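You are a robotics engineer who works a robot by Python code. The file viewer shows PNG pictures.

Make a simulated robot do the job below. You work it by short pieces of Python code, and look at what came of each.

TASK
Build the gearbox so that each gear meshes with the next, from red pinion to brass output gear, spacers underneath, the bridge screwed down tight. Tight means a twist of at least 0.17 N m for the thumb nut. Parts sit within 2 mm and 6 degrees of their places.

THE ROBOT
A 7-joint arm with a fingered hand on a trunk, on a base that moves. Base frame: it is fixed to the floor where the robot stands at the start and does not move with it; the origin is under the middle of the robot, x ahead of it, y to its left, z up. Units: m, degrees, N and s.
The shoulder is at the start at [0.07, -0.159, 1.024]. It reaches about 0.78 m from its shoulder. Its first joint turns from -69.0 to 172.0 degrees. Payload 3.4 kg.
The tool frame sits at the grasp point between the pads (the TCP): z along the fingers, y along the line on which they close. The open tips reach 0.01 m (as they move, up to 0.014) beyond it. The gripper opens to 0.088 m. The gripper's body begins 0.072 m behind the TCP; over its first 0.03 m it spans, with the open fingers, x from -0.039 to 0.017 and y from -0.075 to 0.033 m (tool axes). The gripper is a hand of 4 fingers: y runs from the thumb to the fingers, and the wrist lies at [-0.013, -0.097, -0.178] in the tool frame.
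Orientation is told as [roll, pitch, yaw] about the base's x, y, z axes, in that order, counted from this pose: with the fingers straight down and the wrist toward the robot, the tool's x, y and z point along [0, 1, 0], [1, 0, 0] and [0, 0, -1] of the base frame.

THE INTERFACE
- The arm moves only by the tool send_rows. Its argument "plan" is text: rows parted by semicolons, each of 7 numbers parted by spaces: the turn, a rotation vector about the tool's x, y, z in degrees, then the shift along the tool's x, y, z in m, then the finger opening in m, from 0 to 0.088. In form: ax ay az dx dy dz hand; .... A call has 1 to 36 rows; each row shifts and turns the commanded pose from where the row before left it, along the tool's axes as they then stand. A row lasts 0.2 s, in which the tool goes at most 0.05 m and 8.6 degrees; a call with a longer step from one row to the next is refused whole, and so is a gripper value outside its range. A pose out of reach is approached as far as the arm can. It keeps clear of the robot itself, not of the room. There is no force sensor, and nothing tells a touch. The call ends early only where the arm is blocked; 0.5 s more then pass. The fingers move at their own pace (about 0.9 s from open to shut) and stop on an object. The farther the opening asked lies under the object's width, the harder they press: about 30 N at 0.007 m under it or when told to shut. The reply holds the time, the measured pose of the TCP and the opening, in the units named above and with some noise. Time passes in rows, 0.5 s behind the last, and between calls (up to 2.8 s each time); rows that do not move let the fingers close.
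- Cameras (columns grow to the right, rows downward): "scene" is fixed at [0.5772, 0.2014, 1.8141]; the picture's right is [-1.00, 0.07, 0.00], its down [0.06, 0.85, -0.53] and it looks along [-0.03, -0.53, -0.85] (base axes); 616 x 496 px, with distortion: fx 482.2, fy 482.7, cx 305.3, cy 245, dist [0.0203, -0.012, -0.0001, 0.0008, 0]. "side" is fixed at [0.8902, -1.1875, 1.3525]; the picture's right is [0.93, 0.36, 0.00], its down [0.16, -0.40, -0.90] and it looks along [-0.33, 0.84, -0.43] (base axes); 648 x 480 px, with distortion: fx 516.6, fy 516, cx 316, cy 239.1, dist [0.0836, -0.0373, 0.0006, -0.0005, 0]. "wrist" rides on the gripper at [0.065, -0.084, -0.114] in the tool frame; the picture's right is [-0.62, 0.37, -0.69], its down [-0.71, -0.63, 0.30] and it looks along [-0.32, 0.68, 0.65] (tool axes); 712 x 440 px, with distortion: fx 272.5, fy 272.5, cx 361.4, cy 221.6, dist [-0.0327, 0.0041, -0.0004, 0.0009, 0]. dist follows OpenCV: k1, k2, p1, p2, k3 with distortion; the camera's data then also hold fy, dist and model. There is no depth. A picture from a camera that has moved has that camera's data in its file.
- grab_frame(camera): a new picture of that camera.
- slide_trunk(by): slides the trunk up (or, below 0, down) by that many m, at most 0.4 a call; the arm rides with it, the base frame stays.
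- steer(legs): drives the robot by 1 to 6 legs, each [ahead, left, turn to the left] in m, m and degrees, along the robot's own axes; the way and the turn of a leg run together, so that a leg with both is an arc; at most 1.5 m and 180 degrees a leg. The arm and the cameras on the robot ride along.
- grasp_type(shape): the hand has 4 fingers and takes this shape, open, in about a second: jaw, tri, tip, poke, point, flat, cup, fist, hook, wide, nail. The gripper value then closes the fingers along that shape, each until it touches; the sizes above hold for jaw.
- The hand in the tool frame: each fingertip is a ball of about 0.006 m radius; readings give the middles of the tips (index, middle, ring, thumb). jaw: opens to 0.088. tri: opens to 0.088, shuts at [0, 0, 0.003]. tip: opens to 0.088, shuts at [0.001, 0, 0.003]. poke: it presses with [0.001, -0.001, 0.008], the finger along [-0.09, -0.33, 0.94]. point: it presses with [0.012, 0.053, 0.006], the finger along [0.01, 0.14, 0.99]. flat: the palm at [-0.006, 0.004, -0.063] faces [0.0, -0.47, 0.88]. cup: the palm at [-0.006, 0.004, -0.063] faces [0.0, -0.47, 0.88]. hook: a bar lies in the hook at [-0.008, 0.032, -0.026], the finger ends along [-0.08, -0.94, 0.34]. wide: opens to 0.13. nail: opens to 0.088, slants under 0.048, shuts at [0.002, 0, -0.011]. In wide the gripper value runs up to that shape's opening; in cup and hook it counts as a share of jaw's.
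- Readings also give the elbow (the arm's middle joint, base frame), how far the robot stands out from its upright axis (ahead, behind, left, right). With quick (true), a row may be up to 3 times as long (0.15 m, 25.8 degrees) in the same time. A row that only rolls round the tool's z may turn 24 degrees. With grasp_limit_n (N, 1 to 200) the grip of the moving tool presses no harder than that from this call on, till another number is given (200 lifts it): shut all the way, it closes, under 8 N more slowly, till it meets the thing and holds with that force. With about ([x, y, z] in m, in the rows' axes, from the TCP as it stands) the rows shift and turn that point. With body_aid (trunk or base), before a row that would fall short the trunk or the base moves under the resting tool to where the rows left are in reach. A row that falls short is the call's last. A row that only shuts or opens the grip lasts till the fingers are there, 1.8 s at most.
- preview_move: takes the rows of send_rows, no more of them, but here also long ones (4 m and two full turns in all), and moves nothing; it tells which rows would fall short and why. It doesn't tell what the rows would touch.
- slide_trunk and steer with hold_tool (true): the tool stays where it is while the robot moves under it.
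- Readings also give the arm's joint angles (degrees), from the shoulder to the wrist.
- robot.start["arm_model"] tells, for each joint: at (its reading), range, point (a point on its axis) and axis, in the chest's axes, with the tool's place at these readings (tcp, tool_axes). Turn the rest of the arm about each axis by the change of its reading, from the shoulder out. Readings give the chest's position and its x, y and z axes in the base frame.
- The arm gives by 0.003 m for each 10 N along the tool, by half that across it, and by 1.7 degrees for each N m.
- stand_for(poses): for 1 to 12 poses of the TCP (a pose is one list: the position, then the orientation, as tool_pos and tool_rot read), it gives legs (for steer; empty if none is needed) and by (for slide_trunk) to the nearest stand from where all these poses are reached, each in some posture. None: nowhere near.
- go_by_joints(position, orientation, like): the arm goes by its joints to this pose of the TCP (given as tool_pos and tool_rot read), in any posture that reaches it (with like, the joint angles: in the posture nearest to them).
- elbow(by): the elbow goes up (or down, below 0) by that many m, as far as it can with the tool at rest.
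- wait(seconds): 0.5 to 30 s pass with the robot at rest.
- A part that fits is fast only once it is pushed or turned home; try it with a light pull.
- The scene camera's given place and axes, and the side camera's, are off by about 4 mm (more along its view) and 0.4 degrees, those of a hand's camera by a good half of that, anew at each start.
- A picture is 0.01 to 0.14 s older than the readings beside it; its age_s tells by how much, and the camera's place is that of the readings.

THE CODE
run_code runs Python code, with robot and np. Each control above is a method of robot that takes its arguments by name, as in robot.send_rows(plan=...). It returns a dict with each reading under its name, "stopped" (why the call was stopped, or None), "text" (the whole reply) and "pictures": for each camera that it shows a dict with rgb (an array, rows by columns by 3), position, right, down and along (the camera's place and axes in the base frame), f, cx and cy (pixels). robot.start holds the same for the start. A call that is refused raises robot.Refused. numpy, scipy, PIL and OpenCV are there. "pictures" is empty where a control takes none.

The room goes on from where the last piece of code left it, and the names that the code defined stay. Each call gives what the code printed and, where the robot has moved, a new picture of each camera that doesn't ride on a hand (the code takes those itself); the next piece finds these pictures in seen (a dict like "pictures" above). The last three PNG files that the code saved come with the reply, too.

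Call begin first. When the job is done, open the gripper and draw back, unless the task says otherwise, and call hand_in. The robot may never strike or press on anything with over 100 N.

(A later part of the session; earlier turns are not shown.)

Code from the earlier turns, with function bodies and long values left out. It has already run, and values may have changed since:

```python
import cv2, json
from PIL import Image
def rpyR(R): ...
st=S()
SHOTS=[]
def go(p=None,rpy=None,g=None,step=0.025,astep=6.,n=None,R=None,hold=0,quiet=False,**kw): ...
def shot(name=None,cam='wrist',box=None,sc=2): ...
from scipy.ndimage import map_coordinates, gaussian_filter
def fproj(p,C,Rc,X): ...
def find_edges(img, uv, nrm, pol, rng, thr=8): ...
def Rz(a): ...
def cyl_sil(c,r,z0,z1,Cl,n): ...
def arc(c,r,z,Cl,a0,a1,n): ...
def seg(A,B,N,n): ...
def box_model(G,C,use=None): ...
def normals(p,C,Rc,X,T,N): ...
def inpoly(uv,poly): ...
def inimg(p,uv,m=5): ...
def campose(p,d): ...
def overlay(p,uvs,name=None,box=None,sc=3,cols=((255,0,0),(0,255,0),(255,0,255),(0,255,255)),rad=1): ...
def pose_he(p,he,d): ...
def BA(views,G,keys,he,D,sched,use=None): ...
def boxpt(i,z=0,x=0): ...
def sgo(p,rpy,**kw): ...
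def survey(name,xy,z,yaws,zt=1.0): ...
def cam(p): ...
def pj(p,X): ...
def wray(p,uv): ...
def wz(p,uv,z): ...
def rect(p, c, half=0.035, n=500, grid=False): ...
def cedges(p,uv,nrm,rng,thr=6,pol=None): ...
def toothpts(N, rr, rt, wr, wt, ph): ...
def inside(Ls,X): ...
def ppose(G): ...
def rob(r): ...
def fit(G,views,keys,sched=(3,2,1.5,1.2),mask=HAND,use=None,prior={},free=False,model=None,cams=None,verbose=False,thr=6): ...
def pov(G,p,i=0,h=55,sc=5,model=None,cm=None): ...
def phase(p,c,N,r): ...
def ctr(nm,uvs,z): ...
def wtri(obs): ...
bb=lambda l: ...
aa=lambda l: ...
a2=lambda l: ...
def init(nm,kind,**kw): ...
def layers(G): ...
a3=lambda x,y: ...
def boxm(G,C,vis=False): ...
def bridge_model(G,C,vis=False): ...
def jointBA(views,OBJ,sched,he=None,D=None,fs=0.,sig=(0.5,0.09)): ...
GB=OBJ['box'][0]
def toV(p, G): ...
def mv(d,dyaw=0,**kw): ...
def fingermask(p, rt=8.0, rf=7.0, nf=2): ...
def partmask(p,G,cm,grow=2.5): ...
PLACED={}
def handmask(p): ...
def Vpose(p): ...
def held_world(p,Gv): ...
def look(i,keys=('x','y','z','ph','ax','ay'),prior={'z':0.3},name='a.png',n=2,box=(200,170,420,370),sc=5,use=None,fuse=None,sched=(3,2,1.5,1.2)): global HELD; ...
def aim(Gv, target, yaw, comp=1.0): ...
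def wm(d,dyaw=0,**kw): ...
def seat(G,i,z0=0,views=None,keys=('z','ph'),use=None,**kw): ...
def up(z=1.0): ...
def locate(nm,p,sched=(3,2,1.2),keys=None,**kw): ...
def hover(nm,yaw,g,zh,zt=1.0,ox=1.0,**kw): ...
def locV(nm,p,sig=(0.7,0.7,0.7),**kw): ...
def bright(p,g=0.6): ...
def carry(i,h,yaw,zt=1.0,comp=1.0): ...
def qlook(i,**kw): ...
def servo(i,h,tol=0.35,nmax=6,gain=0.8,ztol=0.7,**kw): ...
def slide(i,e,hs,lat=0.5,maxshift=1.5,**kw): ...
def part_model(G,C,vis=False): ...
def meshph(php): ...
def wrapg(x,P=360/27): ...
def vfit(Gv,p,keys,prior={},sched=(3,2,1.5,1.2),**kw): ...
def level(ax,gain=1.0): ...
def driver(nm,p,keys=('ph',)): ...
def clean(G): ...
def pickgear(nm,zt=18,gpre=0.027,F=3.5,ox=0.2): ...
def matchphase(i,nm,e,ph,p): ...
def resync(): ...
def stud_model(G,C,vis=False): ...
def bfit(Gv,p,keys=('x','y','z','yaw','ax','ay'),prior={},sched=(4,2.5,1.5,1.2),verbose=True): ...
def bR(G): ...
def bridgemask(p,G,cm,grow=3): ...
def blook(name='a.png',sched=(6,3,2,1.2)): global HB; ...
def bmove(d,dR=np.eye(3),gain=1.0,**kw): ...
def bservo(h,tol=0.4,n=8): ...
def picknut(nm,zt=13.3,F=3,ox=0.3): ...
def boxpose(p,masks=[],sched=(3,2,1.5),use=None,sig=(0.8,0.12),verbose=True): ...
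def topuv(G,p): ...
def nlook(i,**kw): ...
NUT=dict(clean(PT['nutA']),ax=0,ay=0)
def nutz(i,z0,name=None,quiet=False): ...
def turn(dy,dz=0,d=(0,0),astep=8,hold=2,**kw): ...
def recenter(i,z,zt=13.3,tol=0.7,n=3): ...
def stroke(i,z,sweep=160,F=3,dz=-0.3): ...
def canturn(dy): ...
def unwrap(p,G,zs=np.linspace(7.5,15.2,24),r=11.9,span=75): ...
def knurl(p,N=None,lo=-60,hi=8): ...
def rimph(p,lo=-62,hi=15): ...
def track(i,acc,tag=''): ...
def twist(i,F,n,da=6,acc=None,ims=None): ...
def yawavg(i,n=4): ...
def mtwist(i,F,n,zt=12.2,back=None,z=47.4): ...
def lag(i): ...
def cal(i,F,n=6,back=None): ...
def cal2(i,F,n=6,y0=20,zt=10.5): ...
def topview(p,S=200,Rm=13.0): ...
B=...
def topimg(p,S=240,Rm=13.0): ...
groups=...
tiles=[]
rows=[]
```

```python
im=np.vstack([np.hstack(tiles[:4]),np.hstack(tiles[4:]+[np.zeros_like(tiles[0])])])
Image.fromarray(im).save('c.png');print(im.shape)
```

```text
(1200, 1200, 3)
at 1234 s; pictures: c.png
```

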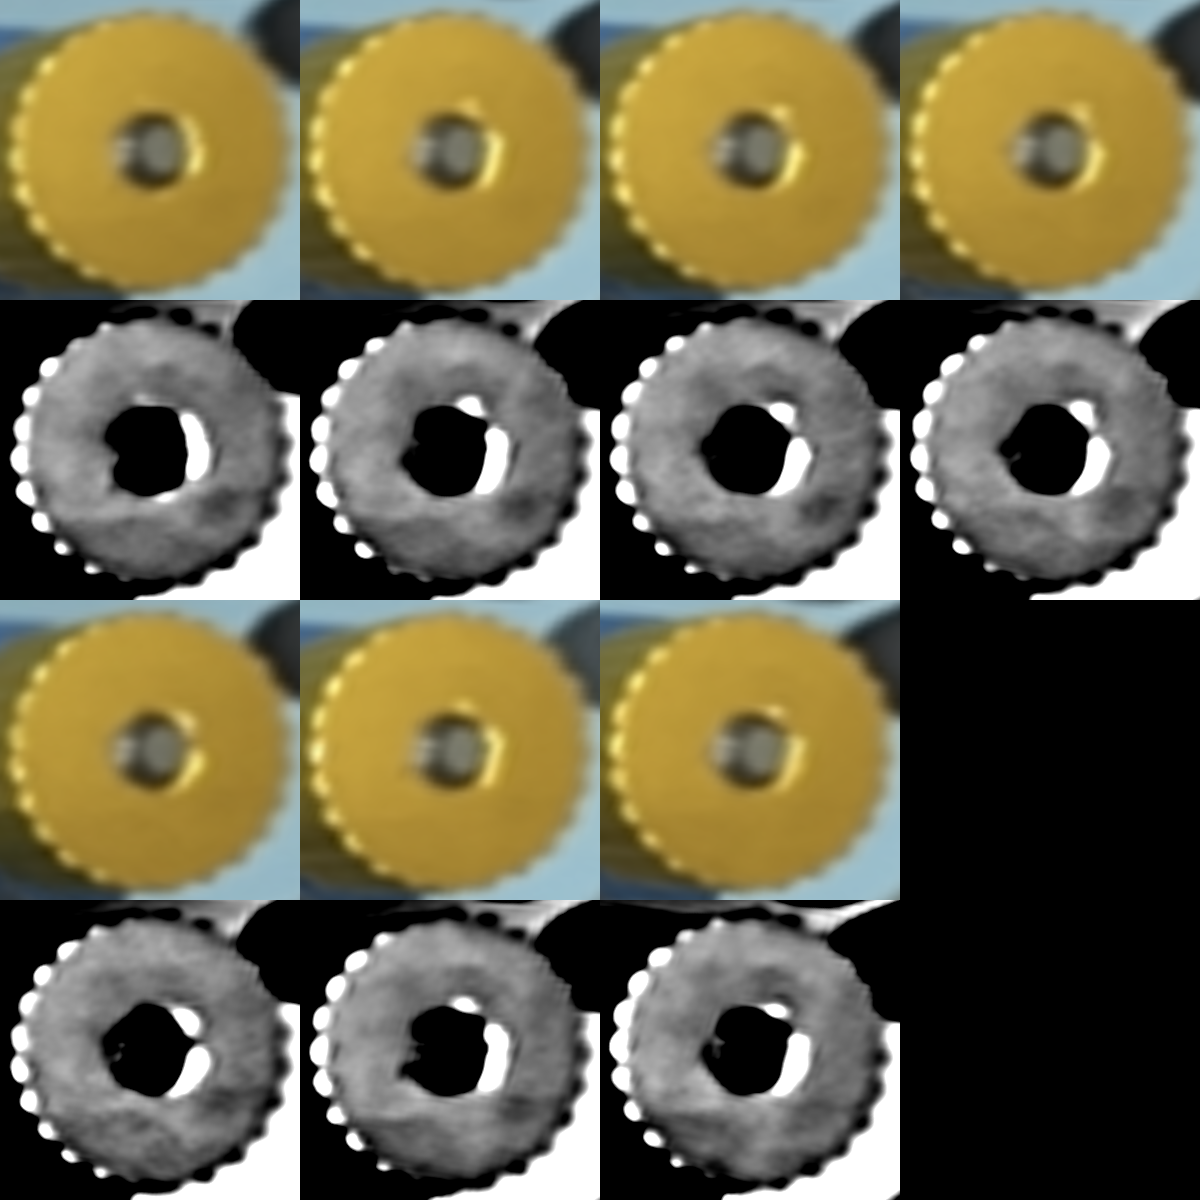

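```python
def holdtest(i,F,y0,zt=12.0,n=12,target=0.5):
    turn(y0+4-rpyR(st.R)[2])
    recenter(i,47.4,zt=zt)
    turn(-4,astep=2,hold=2)
    out=[lag(i)]
    go(g=0.029,hold=1,quiet=True);go(g=0.0,grasp_limit_n=5,hold=3,quiet=True);go(g=0.0,grasp_limit_n=F,hold=3,quiet=True)
    out.append(lag(i));b=(out[0][0]+out[1][0])/2
    for k in range(n):
        turn(-3,astep=1.5,hold=2);out.append(lag(i))
        tp=np.array(st.last['fingertips'])
        if tp[1,1]<0.0100 or tp[3,1]>-0.012: print('grip is going');break
        if out[-1][0]-b>=target: print('target');out.append(lag(i));break
        if abs(wrapg(out[-1][2]-out[0][2],15))>3: print('nut moves');break
    go(g=0.036,hold=2,quiet=True);out.append(lag(i))
    o=np.array(out);print('F',F,'\n cam ',o[:,0],'\n read',o[:,1],'\n knurl',o[:,2])
    return o
holdtest(0,18,38);
```

```text
yaw 42 nut z 47.31 dxy [-0.17  0.16] tcp [ 0.05 -0.2  58.72] gap 0.0367 n 68 92 q [130.4, 32.4, 64.9, 112.5, 98.0, 45.7, -141.5]
target
F 18 
 cam  [-0.21 -0.26 -0.14  0.04  0.12 -0.04  0.02 -0.12  0.28  0.28 -0.14] 
 read [-0.2 -0.2 -0.2  0.   0.1  0.   0.  -0.3  0.2  0.2 -0.1] 
 knurl [-5.6 -4.9 -5.6 -5.  -4.8 -5.  -4.4 -5.5 -5.3 -5.3 -5.1]
at 1249 s; pictures: scene, side
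```

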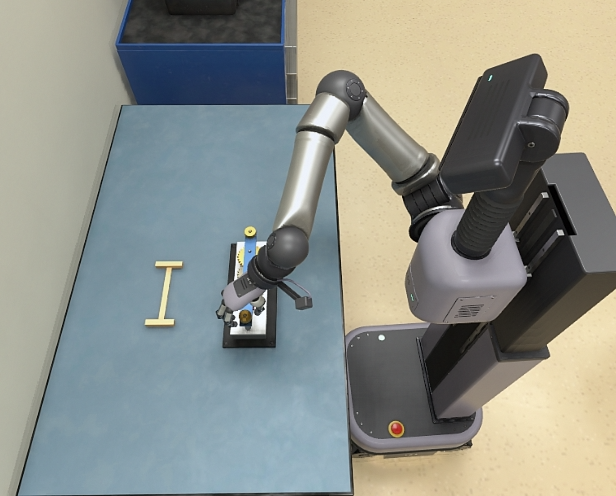

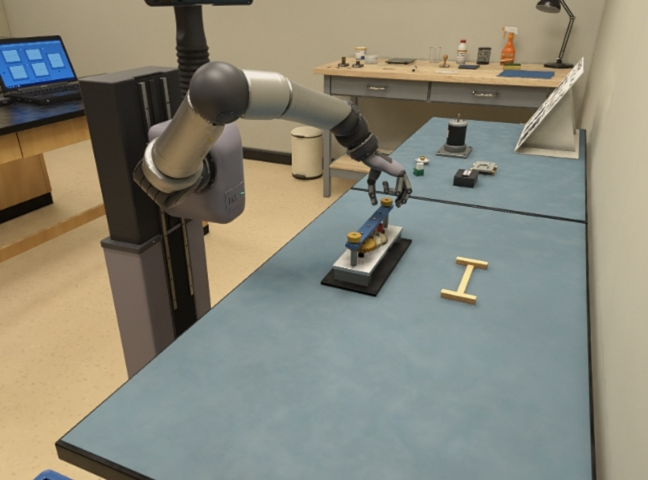

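```python
z,t,p=nutz(0,47.4)
PLACED['nutB']=clean(p['G'])
up(1.005)
go(g=0.06,hold=2,quiet=True,grasp_limit_n=200)
P=[]
sgo([0.665,-0.33,1.005],[0,0,5],quiet=True,step=0.025)
sgo([0.665,-0.33,0.985],[0,0,5],quiet=True,step=0.01);P.append(shot('a.png',box=(60,0,460,400),sc=3))
sgo([0.63,-0.32,0.99],[0,-22,10],quiet=True,step=0.01);P.append(shot('b.png',box=(60,0,460,440),sc=3))
sgo([0.70,-0.30,0.99],[0,0,25],quiet=True,step=0.015);P.append(shot('c.png',box=(60,0,460,440),sc=3))
print({k:(round(v['x'],1),round(v['y'],1),round(v['z']-GB['z'],1)) for k,v in PLACED.items()})
```

```text
yaw 17 nut z 47.60 dxy [-0.12 -0.06] tcp [-0.02 -0.21 58.67] gap 0.0351 n 66 100 q [137.4, 24.7, 60.6, 114.4, 90.4, 53.0, -106.7]
{'red': (np.float64(659.6), np.float64(-219.5), 1.4), 'spS': (np.float64(655.1), np.float64(-293.3), 0.9), 'spL': (np.float64(652.8), np.float64(-330.3), 0.6), 'W1': (np.float64(657.3), np.float64(-256.4), 0.6), 'W2': (np.float64(655.1), np.float64(-293.3), 10.8), 'brass': (np.float64(652.8), np.float64(-330.3), 21.7), 'bridge': (np.float64(656.2), np.float64(-275.0), 47.4), 'nutA': (np.float64(650.3), np.float64(-370.8), 47.4), 'nutB': (np.float64(662.1), np.float64(-179.2), 47.6)}
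at 1258 s; pictures: scene, side, a.png, b.png, c.png
```

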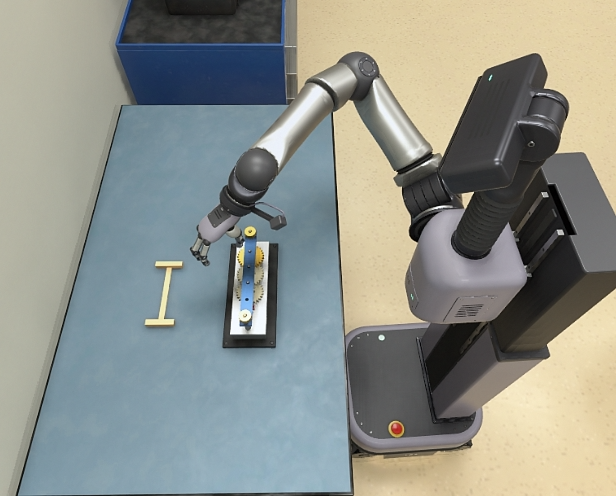

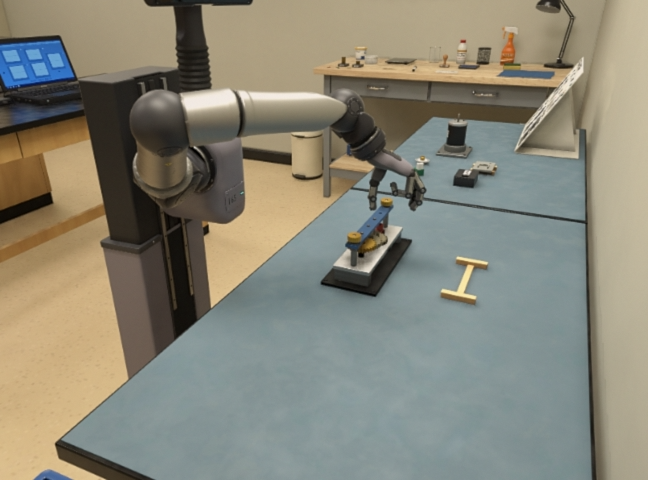

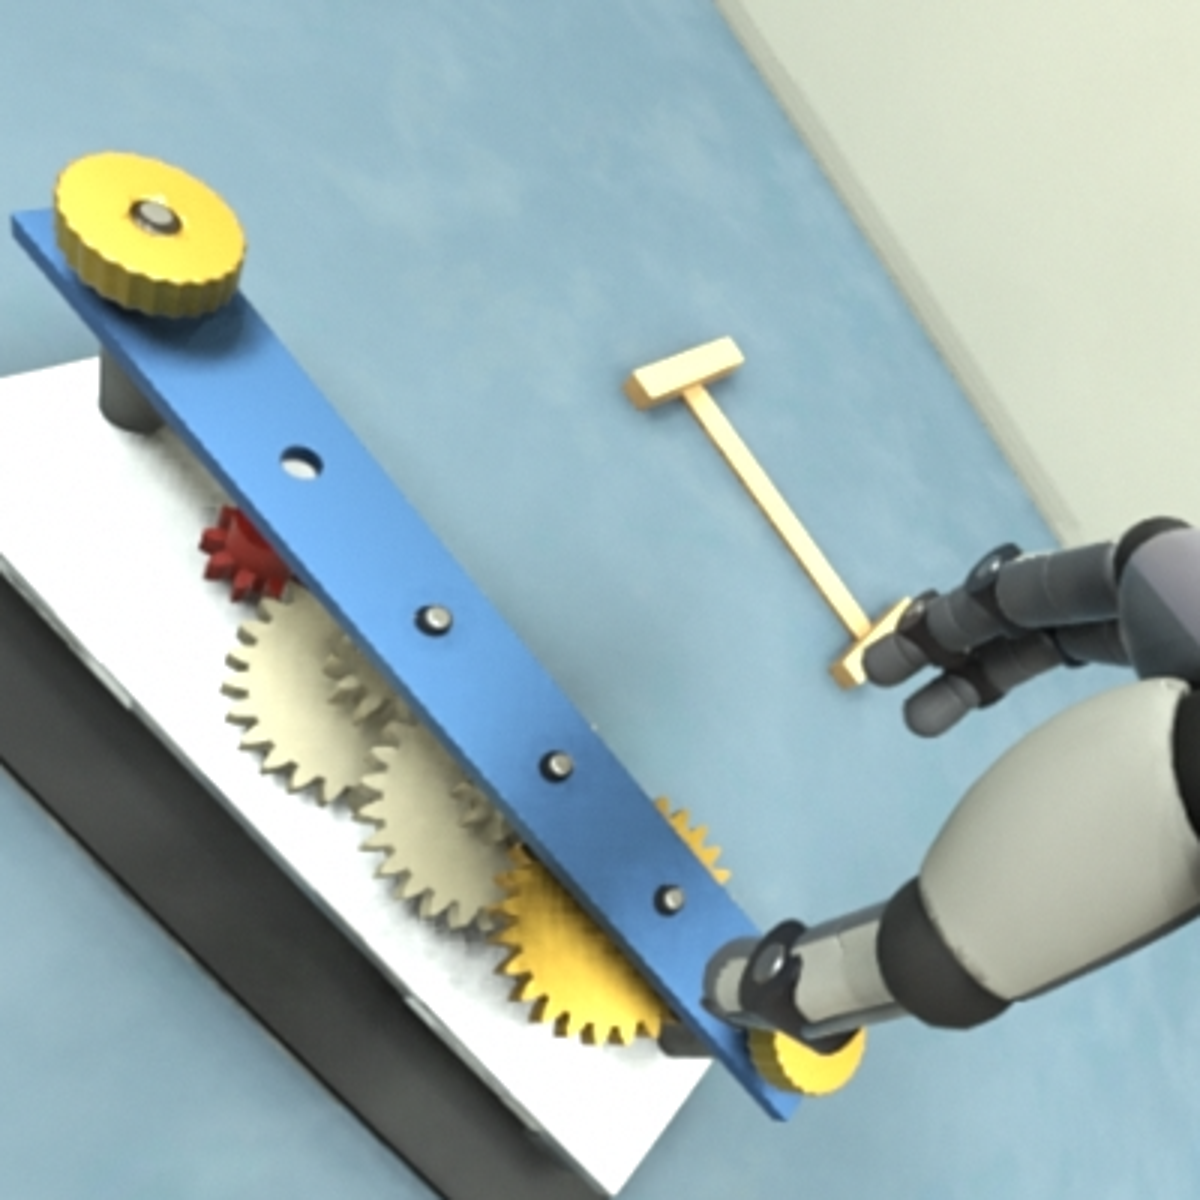

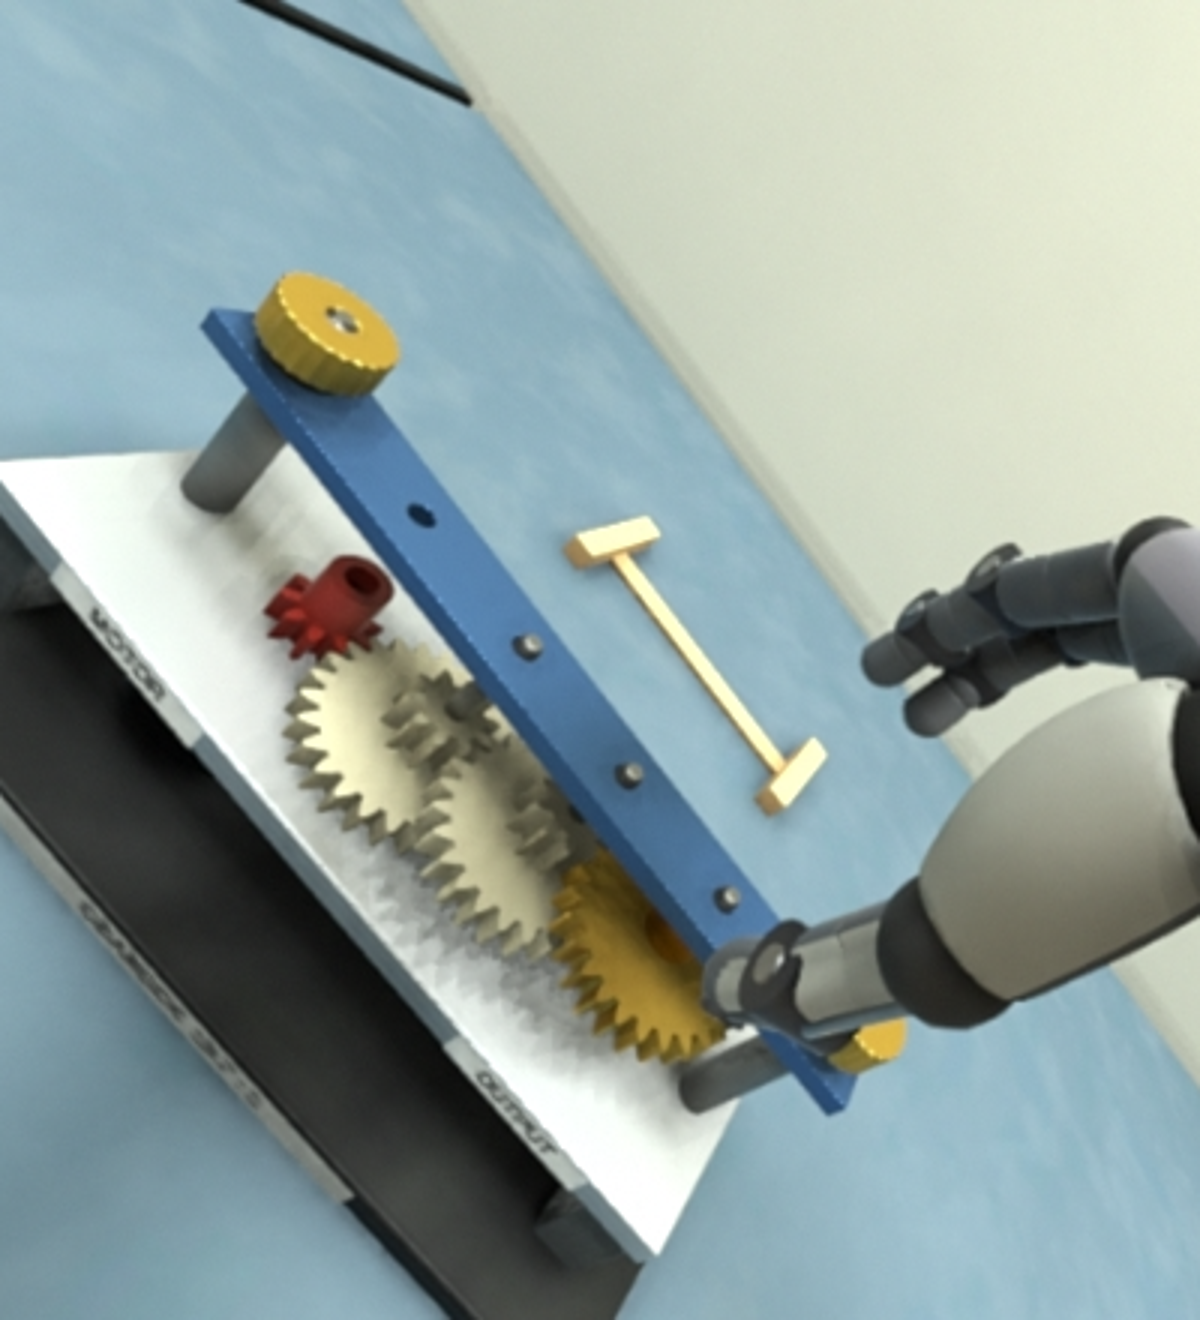

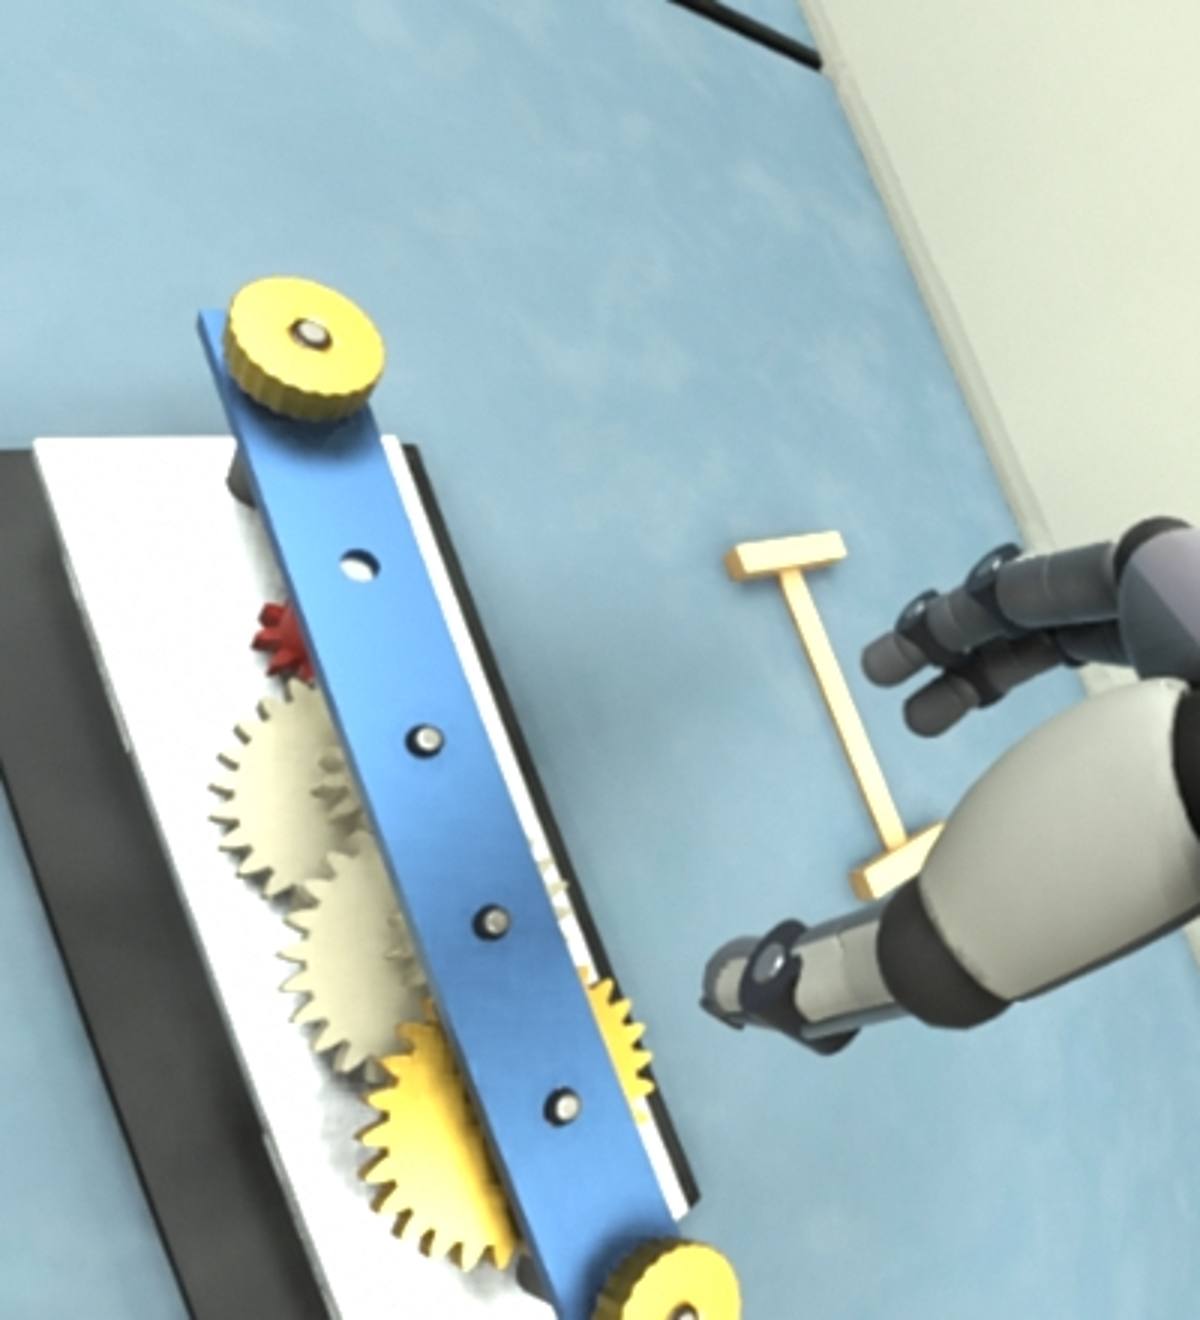

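```python
for p in P:
    try: boxpose(p,verbose=False)
    except Exception as e: print('boxpose',e)
for k in ['red','W1','W2','brass','nutA','nutB']:
    try:
        G=PLACED[k];p=P[1] if k not in('nutA',) else P[0]
        G2=fit(dict(G),[p],['z'],(2,1.5,1.2),mask=fingermask(p))
        print(k,'z before %.1f now %.1f'%(G['z']-GB['z'],G2['z']-GB['z']),G2.get('_n'))
    except Exception as e: print(k,e)
sgo([0.68,-0.30,1.08],[0,0,15],quiet=True,step=0.025)
go(g=0.088,hold=3,quiet=True)
sgo([0.60,-0.36,1.14],[0,0,0],quiet=False,step=0.025)
r=robot.wait(seconds=3);st.last=r
shot('a.png');
```

```text
red z before 1.4 now 0.6 119
W1 z before 0.6 now -0.1 196
W2 z before 10.8 now 10.3 154
brass z before 21.7 now 21.7 113
nutA z before 47.4 now 47.3 31
nutB z before 47.6 now 47.1 82
 t 1267.0 pos [0.6032, -0.3607, 1.1402] rot [0.2, -0.2, -0.2] gap 0.0831 err mm [ 3.2 -0.7  0.2] q [154.9, 53.1, 73.8, 109.7, 107.5, 90.5, -125.5]
at 1270 s; pictures: scene, side, a.png
```

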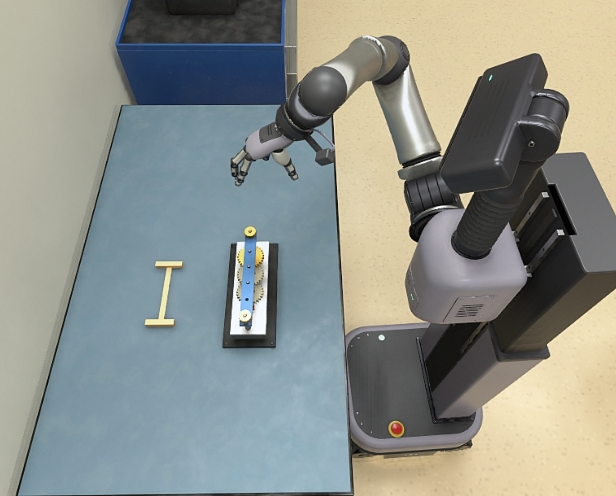

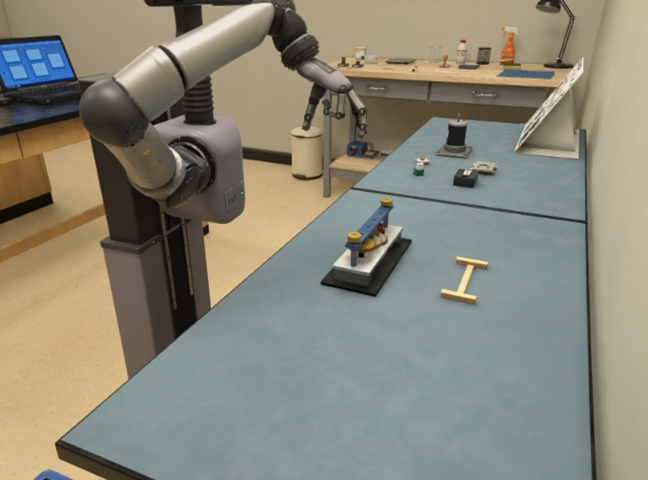

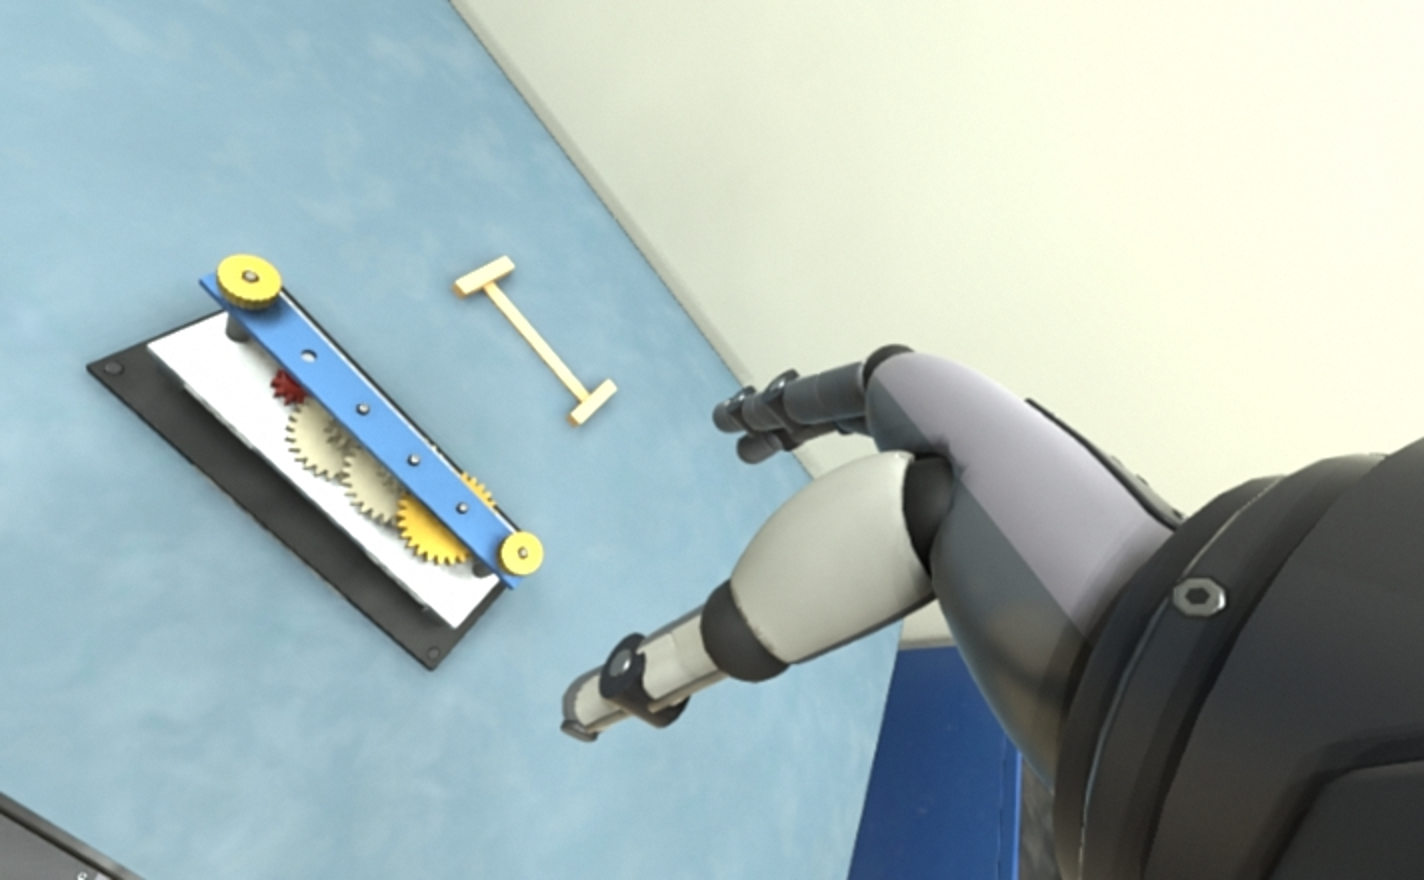

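Request:
hand_in()

```text
Handed in.
```

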